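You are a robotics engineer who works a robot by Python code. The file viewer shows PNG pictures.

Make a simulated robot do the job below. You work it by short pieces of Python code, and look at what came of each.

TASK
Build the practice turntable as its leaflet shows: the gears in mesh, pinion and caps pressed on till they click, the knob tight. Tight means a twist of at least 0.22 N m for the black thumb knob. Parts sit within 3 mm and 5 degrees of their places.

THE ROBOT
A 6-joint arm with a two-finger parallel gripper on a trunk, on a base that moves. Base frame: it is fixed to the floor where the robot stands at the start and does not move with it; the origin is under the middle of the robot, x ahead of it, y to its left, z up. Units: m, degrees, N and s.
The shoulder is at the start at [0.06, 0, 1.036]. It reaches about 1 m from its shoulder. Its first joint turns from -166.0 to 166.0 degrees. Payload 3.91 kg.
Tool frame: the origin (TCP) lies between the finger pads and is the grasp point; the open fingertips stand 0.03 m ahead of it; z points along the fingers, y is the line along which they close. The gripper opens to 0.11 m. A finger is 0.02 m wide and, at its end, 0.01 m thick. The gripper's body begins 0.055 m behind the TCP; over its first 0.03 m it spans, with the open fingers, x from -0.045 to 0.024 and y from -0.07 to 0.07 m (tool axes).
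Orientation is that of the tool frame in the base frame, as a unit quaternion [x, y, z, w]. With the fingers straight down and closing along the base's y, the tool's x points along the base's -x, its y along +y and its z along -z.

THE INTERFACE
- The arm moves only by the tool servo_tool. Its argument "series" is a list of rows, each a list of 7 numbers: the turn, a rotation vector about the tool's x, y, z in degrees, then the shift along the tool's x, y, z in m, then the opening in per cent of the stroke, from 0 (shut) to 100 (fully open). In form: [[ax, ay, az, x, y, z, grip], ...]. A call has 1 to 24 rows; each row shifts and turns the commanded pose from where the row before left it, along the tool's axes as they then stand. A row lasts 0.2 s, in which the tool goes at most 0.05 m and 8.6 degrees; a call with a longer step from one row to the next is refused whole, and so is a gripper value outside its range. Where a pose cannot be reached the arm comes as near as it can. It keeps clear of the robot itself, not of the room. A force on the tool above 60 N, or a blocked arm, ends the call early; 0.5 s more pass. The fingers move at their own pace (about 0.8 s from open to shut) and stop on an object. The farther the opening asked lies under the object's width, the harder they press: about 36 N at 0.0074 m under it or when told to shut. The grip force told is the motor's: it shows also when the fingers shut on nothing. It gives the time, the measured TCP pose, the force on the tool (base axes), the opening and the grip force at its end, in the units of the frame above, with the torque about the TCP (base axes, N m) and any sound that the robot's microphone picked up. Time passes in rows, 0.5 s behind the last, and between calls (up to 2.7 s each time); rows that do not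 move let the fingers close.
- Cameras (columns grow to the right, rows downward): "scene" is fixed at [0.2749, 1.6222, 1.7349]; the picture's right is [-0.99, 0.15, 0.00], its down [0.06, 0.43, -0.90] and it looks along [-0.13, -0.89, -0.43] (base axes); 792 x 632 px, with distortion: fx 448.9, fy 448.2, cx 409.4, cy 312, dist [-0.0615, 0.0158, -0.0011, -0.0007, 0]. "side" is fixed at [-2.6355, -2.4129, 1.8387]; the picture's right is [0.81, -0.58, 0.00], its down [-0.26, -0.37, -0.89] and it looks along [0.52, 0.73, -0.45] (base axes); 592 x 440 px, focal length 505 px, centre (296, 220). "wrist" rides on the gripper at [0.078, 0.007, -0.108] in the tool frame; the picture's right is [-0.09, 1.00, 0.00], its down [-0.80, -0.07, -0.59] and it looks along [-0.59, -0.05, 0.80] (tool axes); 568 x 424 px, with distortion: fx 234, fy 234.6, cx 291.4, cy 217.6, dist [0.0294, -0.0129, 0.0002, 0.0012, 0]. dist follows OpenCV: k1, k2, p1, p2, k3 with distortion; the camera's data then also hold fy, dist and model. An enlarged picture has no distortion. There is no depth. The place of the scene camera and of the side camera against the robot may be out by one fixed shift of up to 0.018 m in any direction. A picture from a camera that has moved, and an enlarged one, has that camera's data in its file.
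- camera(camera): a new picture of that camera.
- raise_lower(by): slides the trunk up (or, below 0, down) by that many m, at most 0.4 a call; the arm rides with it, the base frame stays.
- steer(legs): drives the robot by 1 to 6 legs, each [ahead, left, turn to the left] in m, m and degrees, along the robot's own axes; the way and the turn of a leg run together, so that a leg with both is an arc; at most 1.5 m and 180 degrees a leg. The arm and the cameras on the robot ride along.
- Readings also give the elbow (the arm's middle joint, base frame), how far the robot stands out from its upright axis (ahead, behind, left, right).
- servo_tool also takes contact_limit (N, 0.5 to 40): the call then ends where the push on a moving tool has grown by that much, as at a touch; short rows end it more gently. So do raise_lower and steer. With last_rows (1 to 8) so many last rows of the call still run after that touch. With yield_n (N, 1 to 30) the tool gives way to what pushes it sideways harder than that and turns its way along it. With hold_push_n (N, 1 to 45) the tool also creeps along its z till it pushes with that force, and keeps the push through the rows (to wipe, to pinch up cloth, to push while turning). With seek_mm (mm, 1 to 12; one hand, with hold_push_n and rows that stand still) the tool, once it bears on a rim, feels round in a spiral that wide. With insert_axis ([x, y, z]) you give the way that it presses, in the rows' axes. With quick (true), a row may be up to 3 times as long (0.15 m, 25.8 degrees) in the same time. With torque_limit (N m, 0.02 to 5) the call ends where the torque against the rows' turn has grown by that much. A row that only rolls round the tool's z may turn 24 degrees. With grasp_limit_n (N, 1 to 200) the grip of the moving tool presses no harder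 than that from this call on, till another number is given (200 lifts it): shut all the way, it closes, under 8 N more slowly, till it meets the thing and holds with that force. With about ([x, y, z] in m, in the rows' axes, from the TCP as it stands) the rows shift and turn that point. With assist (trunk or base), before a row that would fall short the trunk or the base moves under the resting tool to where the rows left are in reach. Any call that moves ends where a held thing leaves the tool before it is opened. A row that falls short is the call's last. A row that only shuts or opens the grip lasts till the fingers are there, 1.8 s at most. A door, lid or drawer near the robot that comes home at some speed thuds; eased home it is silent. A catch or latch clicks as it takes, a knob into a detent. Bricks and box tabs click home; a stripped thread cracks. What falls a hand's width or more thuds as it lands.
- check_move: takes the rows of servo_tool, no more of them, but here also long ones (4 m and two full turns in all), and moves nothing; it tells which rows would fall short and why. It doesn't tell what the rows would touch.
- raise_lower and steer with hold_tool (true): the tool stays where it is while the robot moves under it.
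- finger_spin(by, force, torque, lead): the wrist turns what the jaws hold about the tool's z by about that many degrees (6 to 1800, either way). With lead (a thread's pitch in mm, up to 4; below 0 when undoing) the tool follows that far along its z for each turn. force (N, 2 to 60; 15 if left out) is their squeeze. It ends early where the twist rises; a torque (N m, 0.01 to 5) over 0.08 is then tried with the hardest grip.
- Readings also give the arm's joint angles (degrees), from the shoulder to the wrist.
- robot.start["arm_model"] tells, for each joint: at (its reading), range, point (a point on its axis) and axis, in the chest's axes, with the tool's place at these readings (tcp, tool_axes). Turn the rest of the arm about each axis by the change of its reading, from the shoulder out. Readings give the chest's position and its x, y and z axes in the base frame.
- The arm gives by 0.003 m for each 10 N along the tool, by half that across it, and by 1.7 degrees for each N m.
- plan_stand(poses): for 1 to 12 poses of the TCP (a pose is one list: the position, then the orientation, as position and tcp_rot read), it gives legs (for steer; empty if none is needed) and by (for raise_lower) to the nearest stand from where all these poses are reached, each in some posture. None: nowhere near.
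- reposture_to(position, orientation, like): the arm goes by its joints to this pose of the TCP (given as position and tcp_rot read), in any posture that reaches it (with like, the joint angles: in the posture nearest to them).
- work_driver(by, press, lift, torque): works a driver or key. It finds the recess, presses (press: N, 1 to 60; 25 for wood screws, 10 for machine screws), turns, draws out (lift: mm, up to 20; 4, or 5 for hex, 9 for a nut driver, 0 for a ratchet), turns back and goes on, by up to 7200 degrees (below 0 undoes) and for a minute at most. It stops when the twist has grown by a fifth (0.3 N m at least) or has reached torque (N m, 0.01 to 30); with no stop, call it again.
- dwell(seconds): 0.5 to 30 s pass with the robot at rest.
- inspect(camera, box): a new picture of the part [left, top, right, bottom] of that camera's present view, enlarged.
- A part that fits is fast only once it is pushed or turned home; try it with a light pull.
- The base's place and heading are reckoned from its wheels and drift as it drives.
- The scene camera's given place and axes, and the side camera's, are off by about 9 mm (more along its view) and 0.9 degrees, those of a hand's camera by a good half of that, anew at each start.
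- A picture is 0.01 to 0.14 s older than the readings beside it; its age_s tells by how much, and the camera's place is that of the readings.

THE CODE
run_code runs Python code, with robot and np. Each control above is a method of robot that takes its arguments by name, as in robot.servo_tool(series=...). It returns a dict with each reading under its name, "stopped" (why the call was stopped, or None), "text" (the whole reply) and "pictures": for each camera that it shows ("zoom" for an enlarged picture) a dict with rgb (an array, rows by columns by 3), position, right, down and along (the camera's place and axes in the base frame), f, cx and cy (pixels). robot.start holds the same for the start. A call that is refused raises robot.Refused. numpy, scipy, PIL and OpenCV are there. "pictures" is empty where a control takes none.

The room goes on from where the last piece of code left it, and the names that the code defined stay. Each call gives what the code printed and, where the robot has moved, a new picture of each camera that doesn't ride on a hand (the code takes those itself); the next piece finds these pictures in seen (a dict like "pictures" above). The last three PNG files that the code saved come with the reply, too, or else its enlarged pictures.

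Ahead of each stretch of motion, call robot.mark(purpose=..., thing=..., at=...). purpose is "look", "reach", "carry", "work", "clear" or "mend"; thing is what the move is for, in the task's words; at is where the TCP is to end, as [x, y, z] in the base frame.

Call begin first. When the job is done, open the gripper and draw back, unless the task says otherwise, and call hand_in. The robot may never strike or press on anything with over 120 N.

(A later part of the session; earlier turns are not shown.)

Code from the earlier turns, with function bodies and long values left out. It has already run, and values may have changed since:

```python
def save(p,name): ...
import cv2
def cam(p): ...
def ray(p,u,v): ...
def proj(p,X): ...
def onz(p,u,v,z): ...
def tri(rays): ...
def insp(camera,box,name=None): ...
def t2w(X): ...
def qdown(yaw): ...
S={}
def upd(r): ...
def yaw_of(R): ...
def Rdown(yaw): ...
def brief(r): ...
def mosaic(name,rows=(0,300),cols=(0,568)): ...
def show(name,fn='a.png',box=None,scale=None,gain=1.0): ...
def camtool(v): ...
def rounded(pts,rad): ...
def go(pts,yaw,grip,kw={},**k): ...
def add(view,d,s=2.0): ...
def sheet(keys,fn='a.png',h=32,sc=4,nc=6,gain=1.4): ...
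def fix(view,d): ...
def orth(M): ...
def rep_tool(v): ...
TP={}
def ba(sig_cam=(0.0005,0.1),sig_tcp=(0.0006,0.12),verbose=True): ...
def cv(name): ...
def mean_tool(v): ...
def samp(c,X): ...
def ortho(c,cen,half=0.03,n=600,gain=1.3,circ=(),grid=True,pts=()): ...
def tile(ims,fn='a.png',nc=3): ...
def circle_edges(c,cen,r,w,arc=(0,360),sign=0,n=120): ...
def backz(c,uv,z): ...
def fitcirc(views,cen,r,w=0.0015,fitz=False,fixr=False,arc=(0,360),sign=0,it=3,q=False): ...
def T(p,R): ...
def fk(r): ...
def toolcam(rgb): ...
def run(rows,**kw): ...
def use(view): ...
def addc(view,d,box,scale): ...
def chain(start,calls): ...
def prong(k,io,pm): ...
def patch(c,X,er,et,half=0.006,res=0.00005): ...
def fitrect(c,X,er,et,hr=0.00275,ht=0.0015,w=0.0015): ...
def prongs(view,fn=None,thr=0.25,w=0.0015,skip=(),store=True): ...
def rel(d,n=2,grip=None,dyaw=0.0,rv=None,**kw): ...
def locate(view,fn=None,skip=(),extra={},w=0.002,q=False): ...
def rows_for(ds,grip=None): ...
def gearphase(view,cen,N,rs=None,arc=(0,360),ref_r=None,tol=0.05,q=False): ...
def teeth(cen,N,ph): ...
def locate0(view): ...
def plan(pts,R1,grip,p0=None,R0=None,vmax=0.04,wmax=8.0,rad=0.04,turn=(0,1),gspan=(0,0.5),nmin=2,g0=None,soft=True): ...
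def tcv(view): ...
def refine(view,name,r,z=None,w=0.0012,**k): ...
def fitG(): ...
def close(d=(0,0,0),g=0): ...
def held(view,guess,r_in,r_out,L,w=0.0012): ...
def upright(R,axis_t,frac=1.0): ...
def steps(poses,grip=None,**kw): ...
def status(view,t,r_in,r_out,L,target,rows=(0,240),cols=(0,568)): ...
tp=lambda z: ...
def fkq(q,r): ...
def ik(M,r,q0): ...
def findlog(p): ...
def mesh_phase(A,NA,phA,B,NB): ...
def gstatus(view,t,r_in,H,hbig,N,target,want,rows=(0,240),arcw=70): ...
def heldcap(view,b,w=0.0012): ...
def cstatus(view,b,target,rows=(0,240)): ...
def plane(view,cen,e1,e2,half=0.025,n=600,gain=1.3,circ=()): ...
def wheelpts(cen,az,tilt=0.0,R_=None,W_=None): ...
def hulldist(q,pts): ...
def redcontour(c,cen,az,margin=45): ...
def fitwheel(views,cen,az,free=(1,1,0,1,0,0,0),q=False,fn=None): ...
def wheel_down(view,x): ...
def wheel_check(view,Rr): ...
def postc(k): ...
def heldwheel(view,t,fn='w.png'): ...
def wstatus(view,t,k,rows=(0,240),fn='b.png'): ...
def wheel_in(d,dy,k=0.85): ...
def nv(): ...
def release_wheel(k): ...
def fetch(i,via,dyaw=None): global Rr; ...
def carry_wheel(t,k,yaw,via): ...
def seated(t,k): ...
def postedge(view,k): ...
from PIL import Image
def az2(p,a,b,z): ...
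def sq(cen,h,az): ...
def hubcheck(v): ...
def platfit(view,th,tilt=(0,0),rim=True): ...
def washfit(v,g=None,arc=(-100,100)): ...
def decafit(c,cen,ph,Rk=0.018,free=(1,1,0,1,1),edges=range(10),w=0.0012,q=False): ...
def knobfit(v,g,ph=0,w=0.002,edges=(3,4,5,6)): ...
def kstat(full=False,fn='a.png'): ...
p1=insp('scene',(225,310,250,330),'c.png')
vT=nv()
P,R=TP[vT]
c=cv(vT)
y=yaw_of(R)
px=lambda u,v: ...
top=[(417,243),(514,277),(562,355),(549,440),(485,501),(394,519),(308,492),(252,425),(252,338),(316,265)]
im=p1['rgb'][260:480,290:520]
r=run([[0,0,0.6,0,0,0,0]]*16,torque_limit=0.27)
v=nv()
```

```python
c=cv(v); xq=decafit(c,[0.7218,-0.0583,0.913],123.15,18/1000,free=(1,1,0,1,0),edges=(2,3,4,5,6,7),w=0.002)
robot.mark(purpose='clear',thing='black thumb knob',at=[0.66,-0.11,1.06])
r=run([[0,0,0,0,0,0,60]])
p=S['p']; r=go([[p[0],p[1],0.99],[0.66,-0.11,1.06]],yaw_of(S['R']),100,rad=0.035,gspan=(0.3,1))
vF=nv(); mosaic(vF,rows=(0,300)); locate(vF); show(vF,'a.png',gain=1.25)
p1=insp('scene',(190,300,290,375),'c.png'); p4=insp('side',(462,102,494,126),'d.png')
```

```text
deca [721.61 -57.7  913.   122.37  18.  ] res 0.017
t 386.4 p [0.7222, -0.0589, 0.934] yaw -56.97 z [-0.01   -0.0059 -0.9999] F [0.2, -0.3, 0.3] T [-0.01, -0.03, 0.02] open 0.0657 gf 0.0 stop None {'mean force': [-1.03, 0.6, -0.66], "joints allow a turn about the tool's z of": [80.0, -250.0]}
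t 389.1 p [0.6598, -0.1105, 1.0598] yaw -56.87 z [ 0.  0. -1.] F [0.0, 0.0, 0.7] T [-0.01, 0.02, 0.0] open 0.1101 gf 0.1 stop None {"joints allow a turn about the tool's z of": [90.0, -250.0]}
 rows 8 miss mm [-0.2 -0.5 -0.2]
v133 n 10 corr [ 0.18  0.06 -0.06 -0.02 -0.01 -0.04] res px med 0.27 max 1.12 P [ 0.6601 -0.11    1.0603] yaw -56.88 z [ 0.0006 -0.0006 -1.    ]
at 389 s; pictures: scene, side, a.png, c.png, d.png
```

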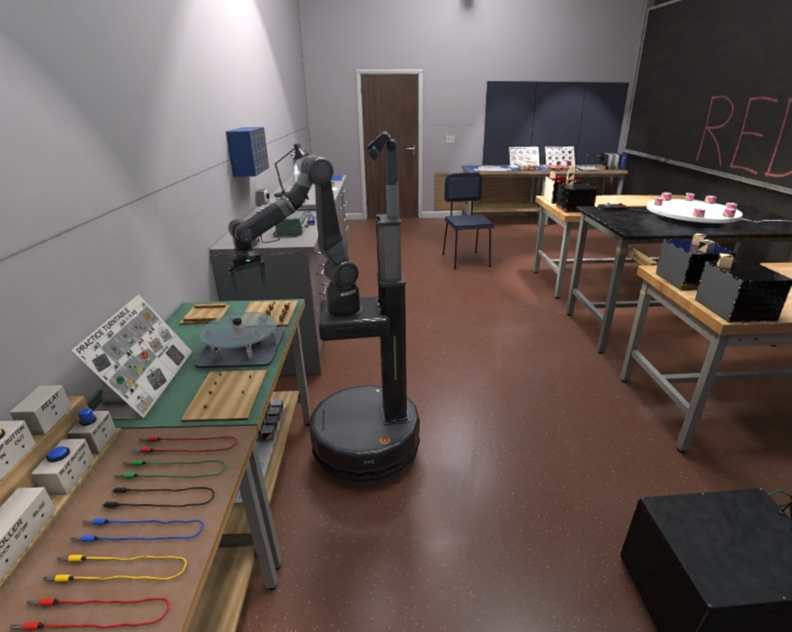

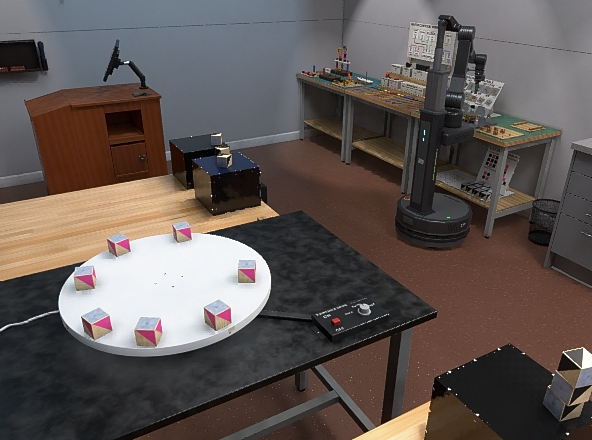

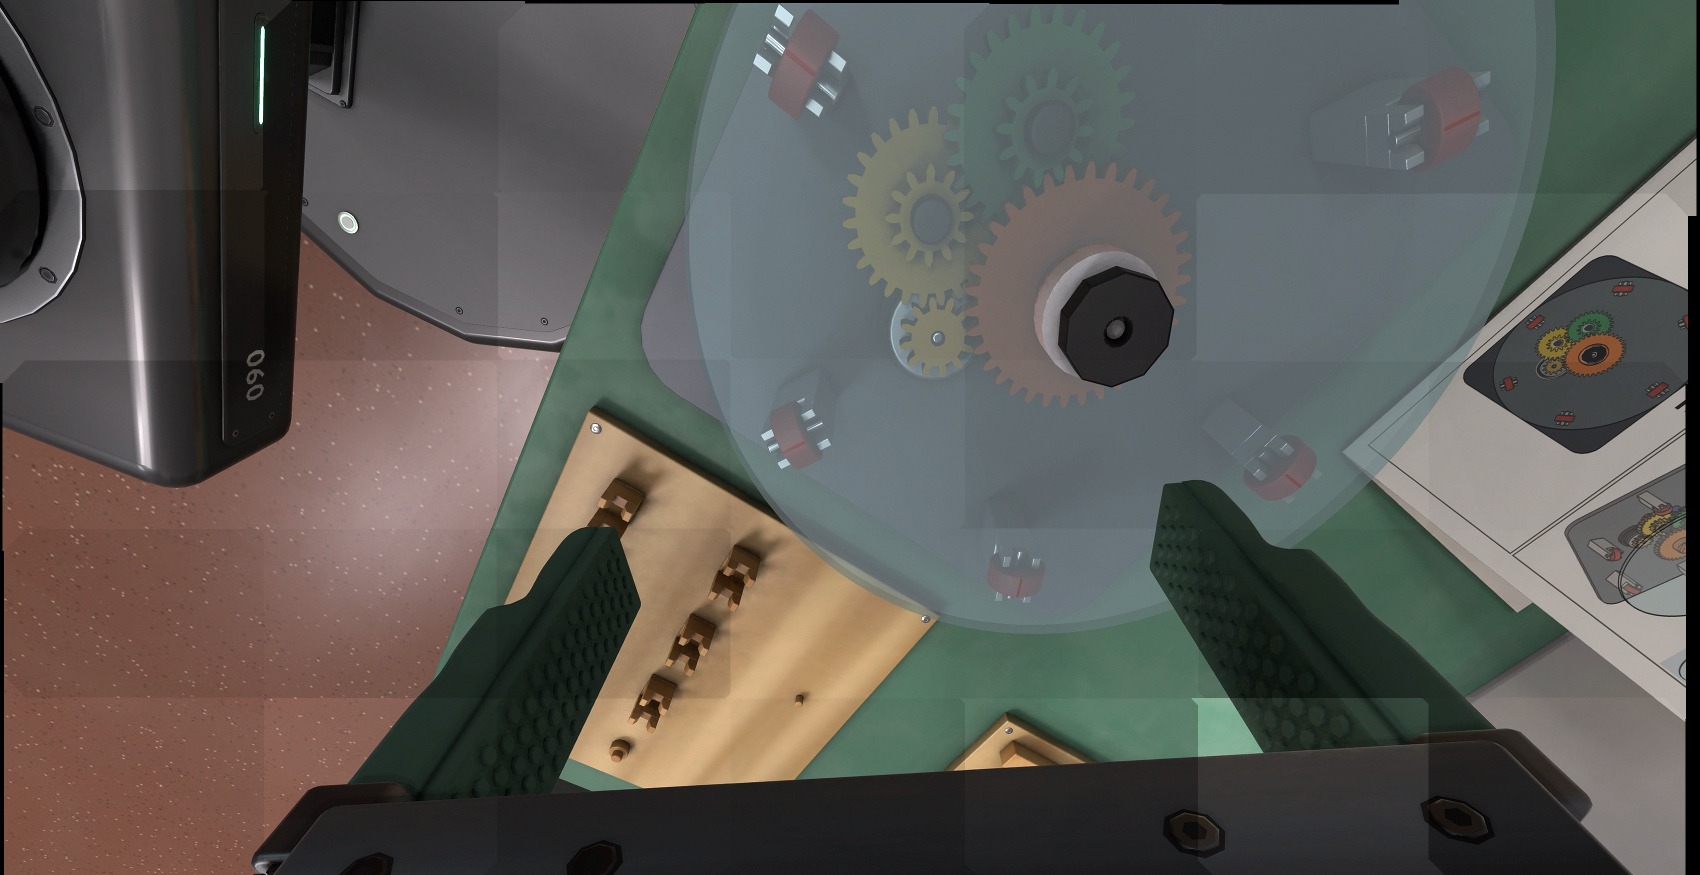

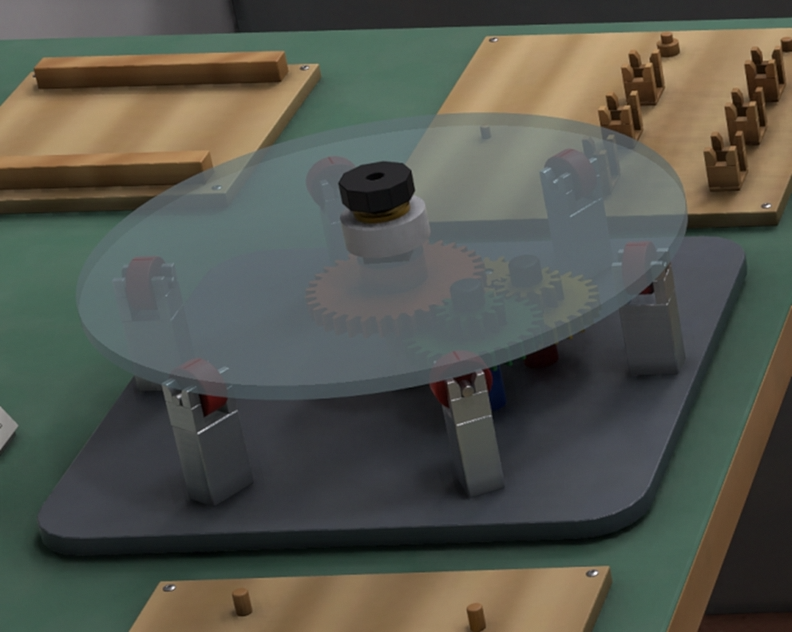

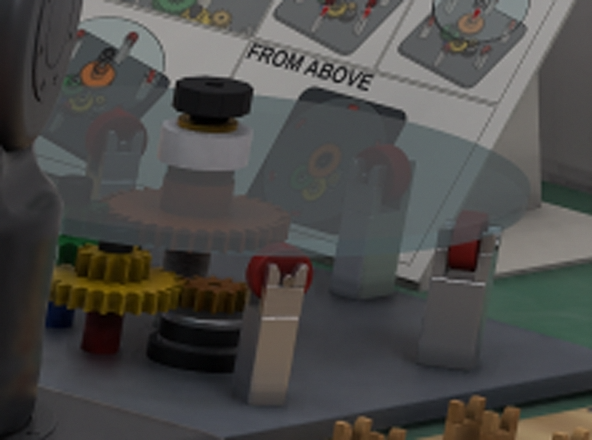

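Request:
hand_in()

```text
Handed in.
```

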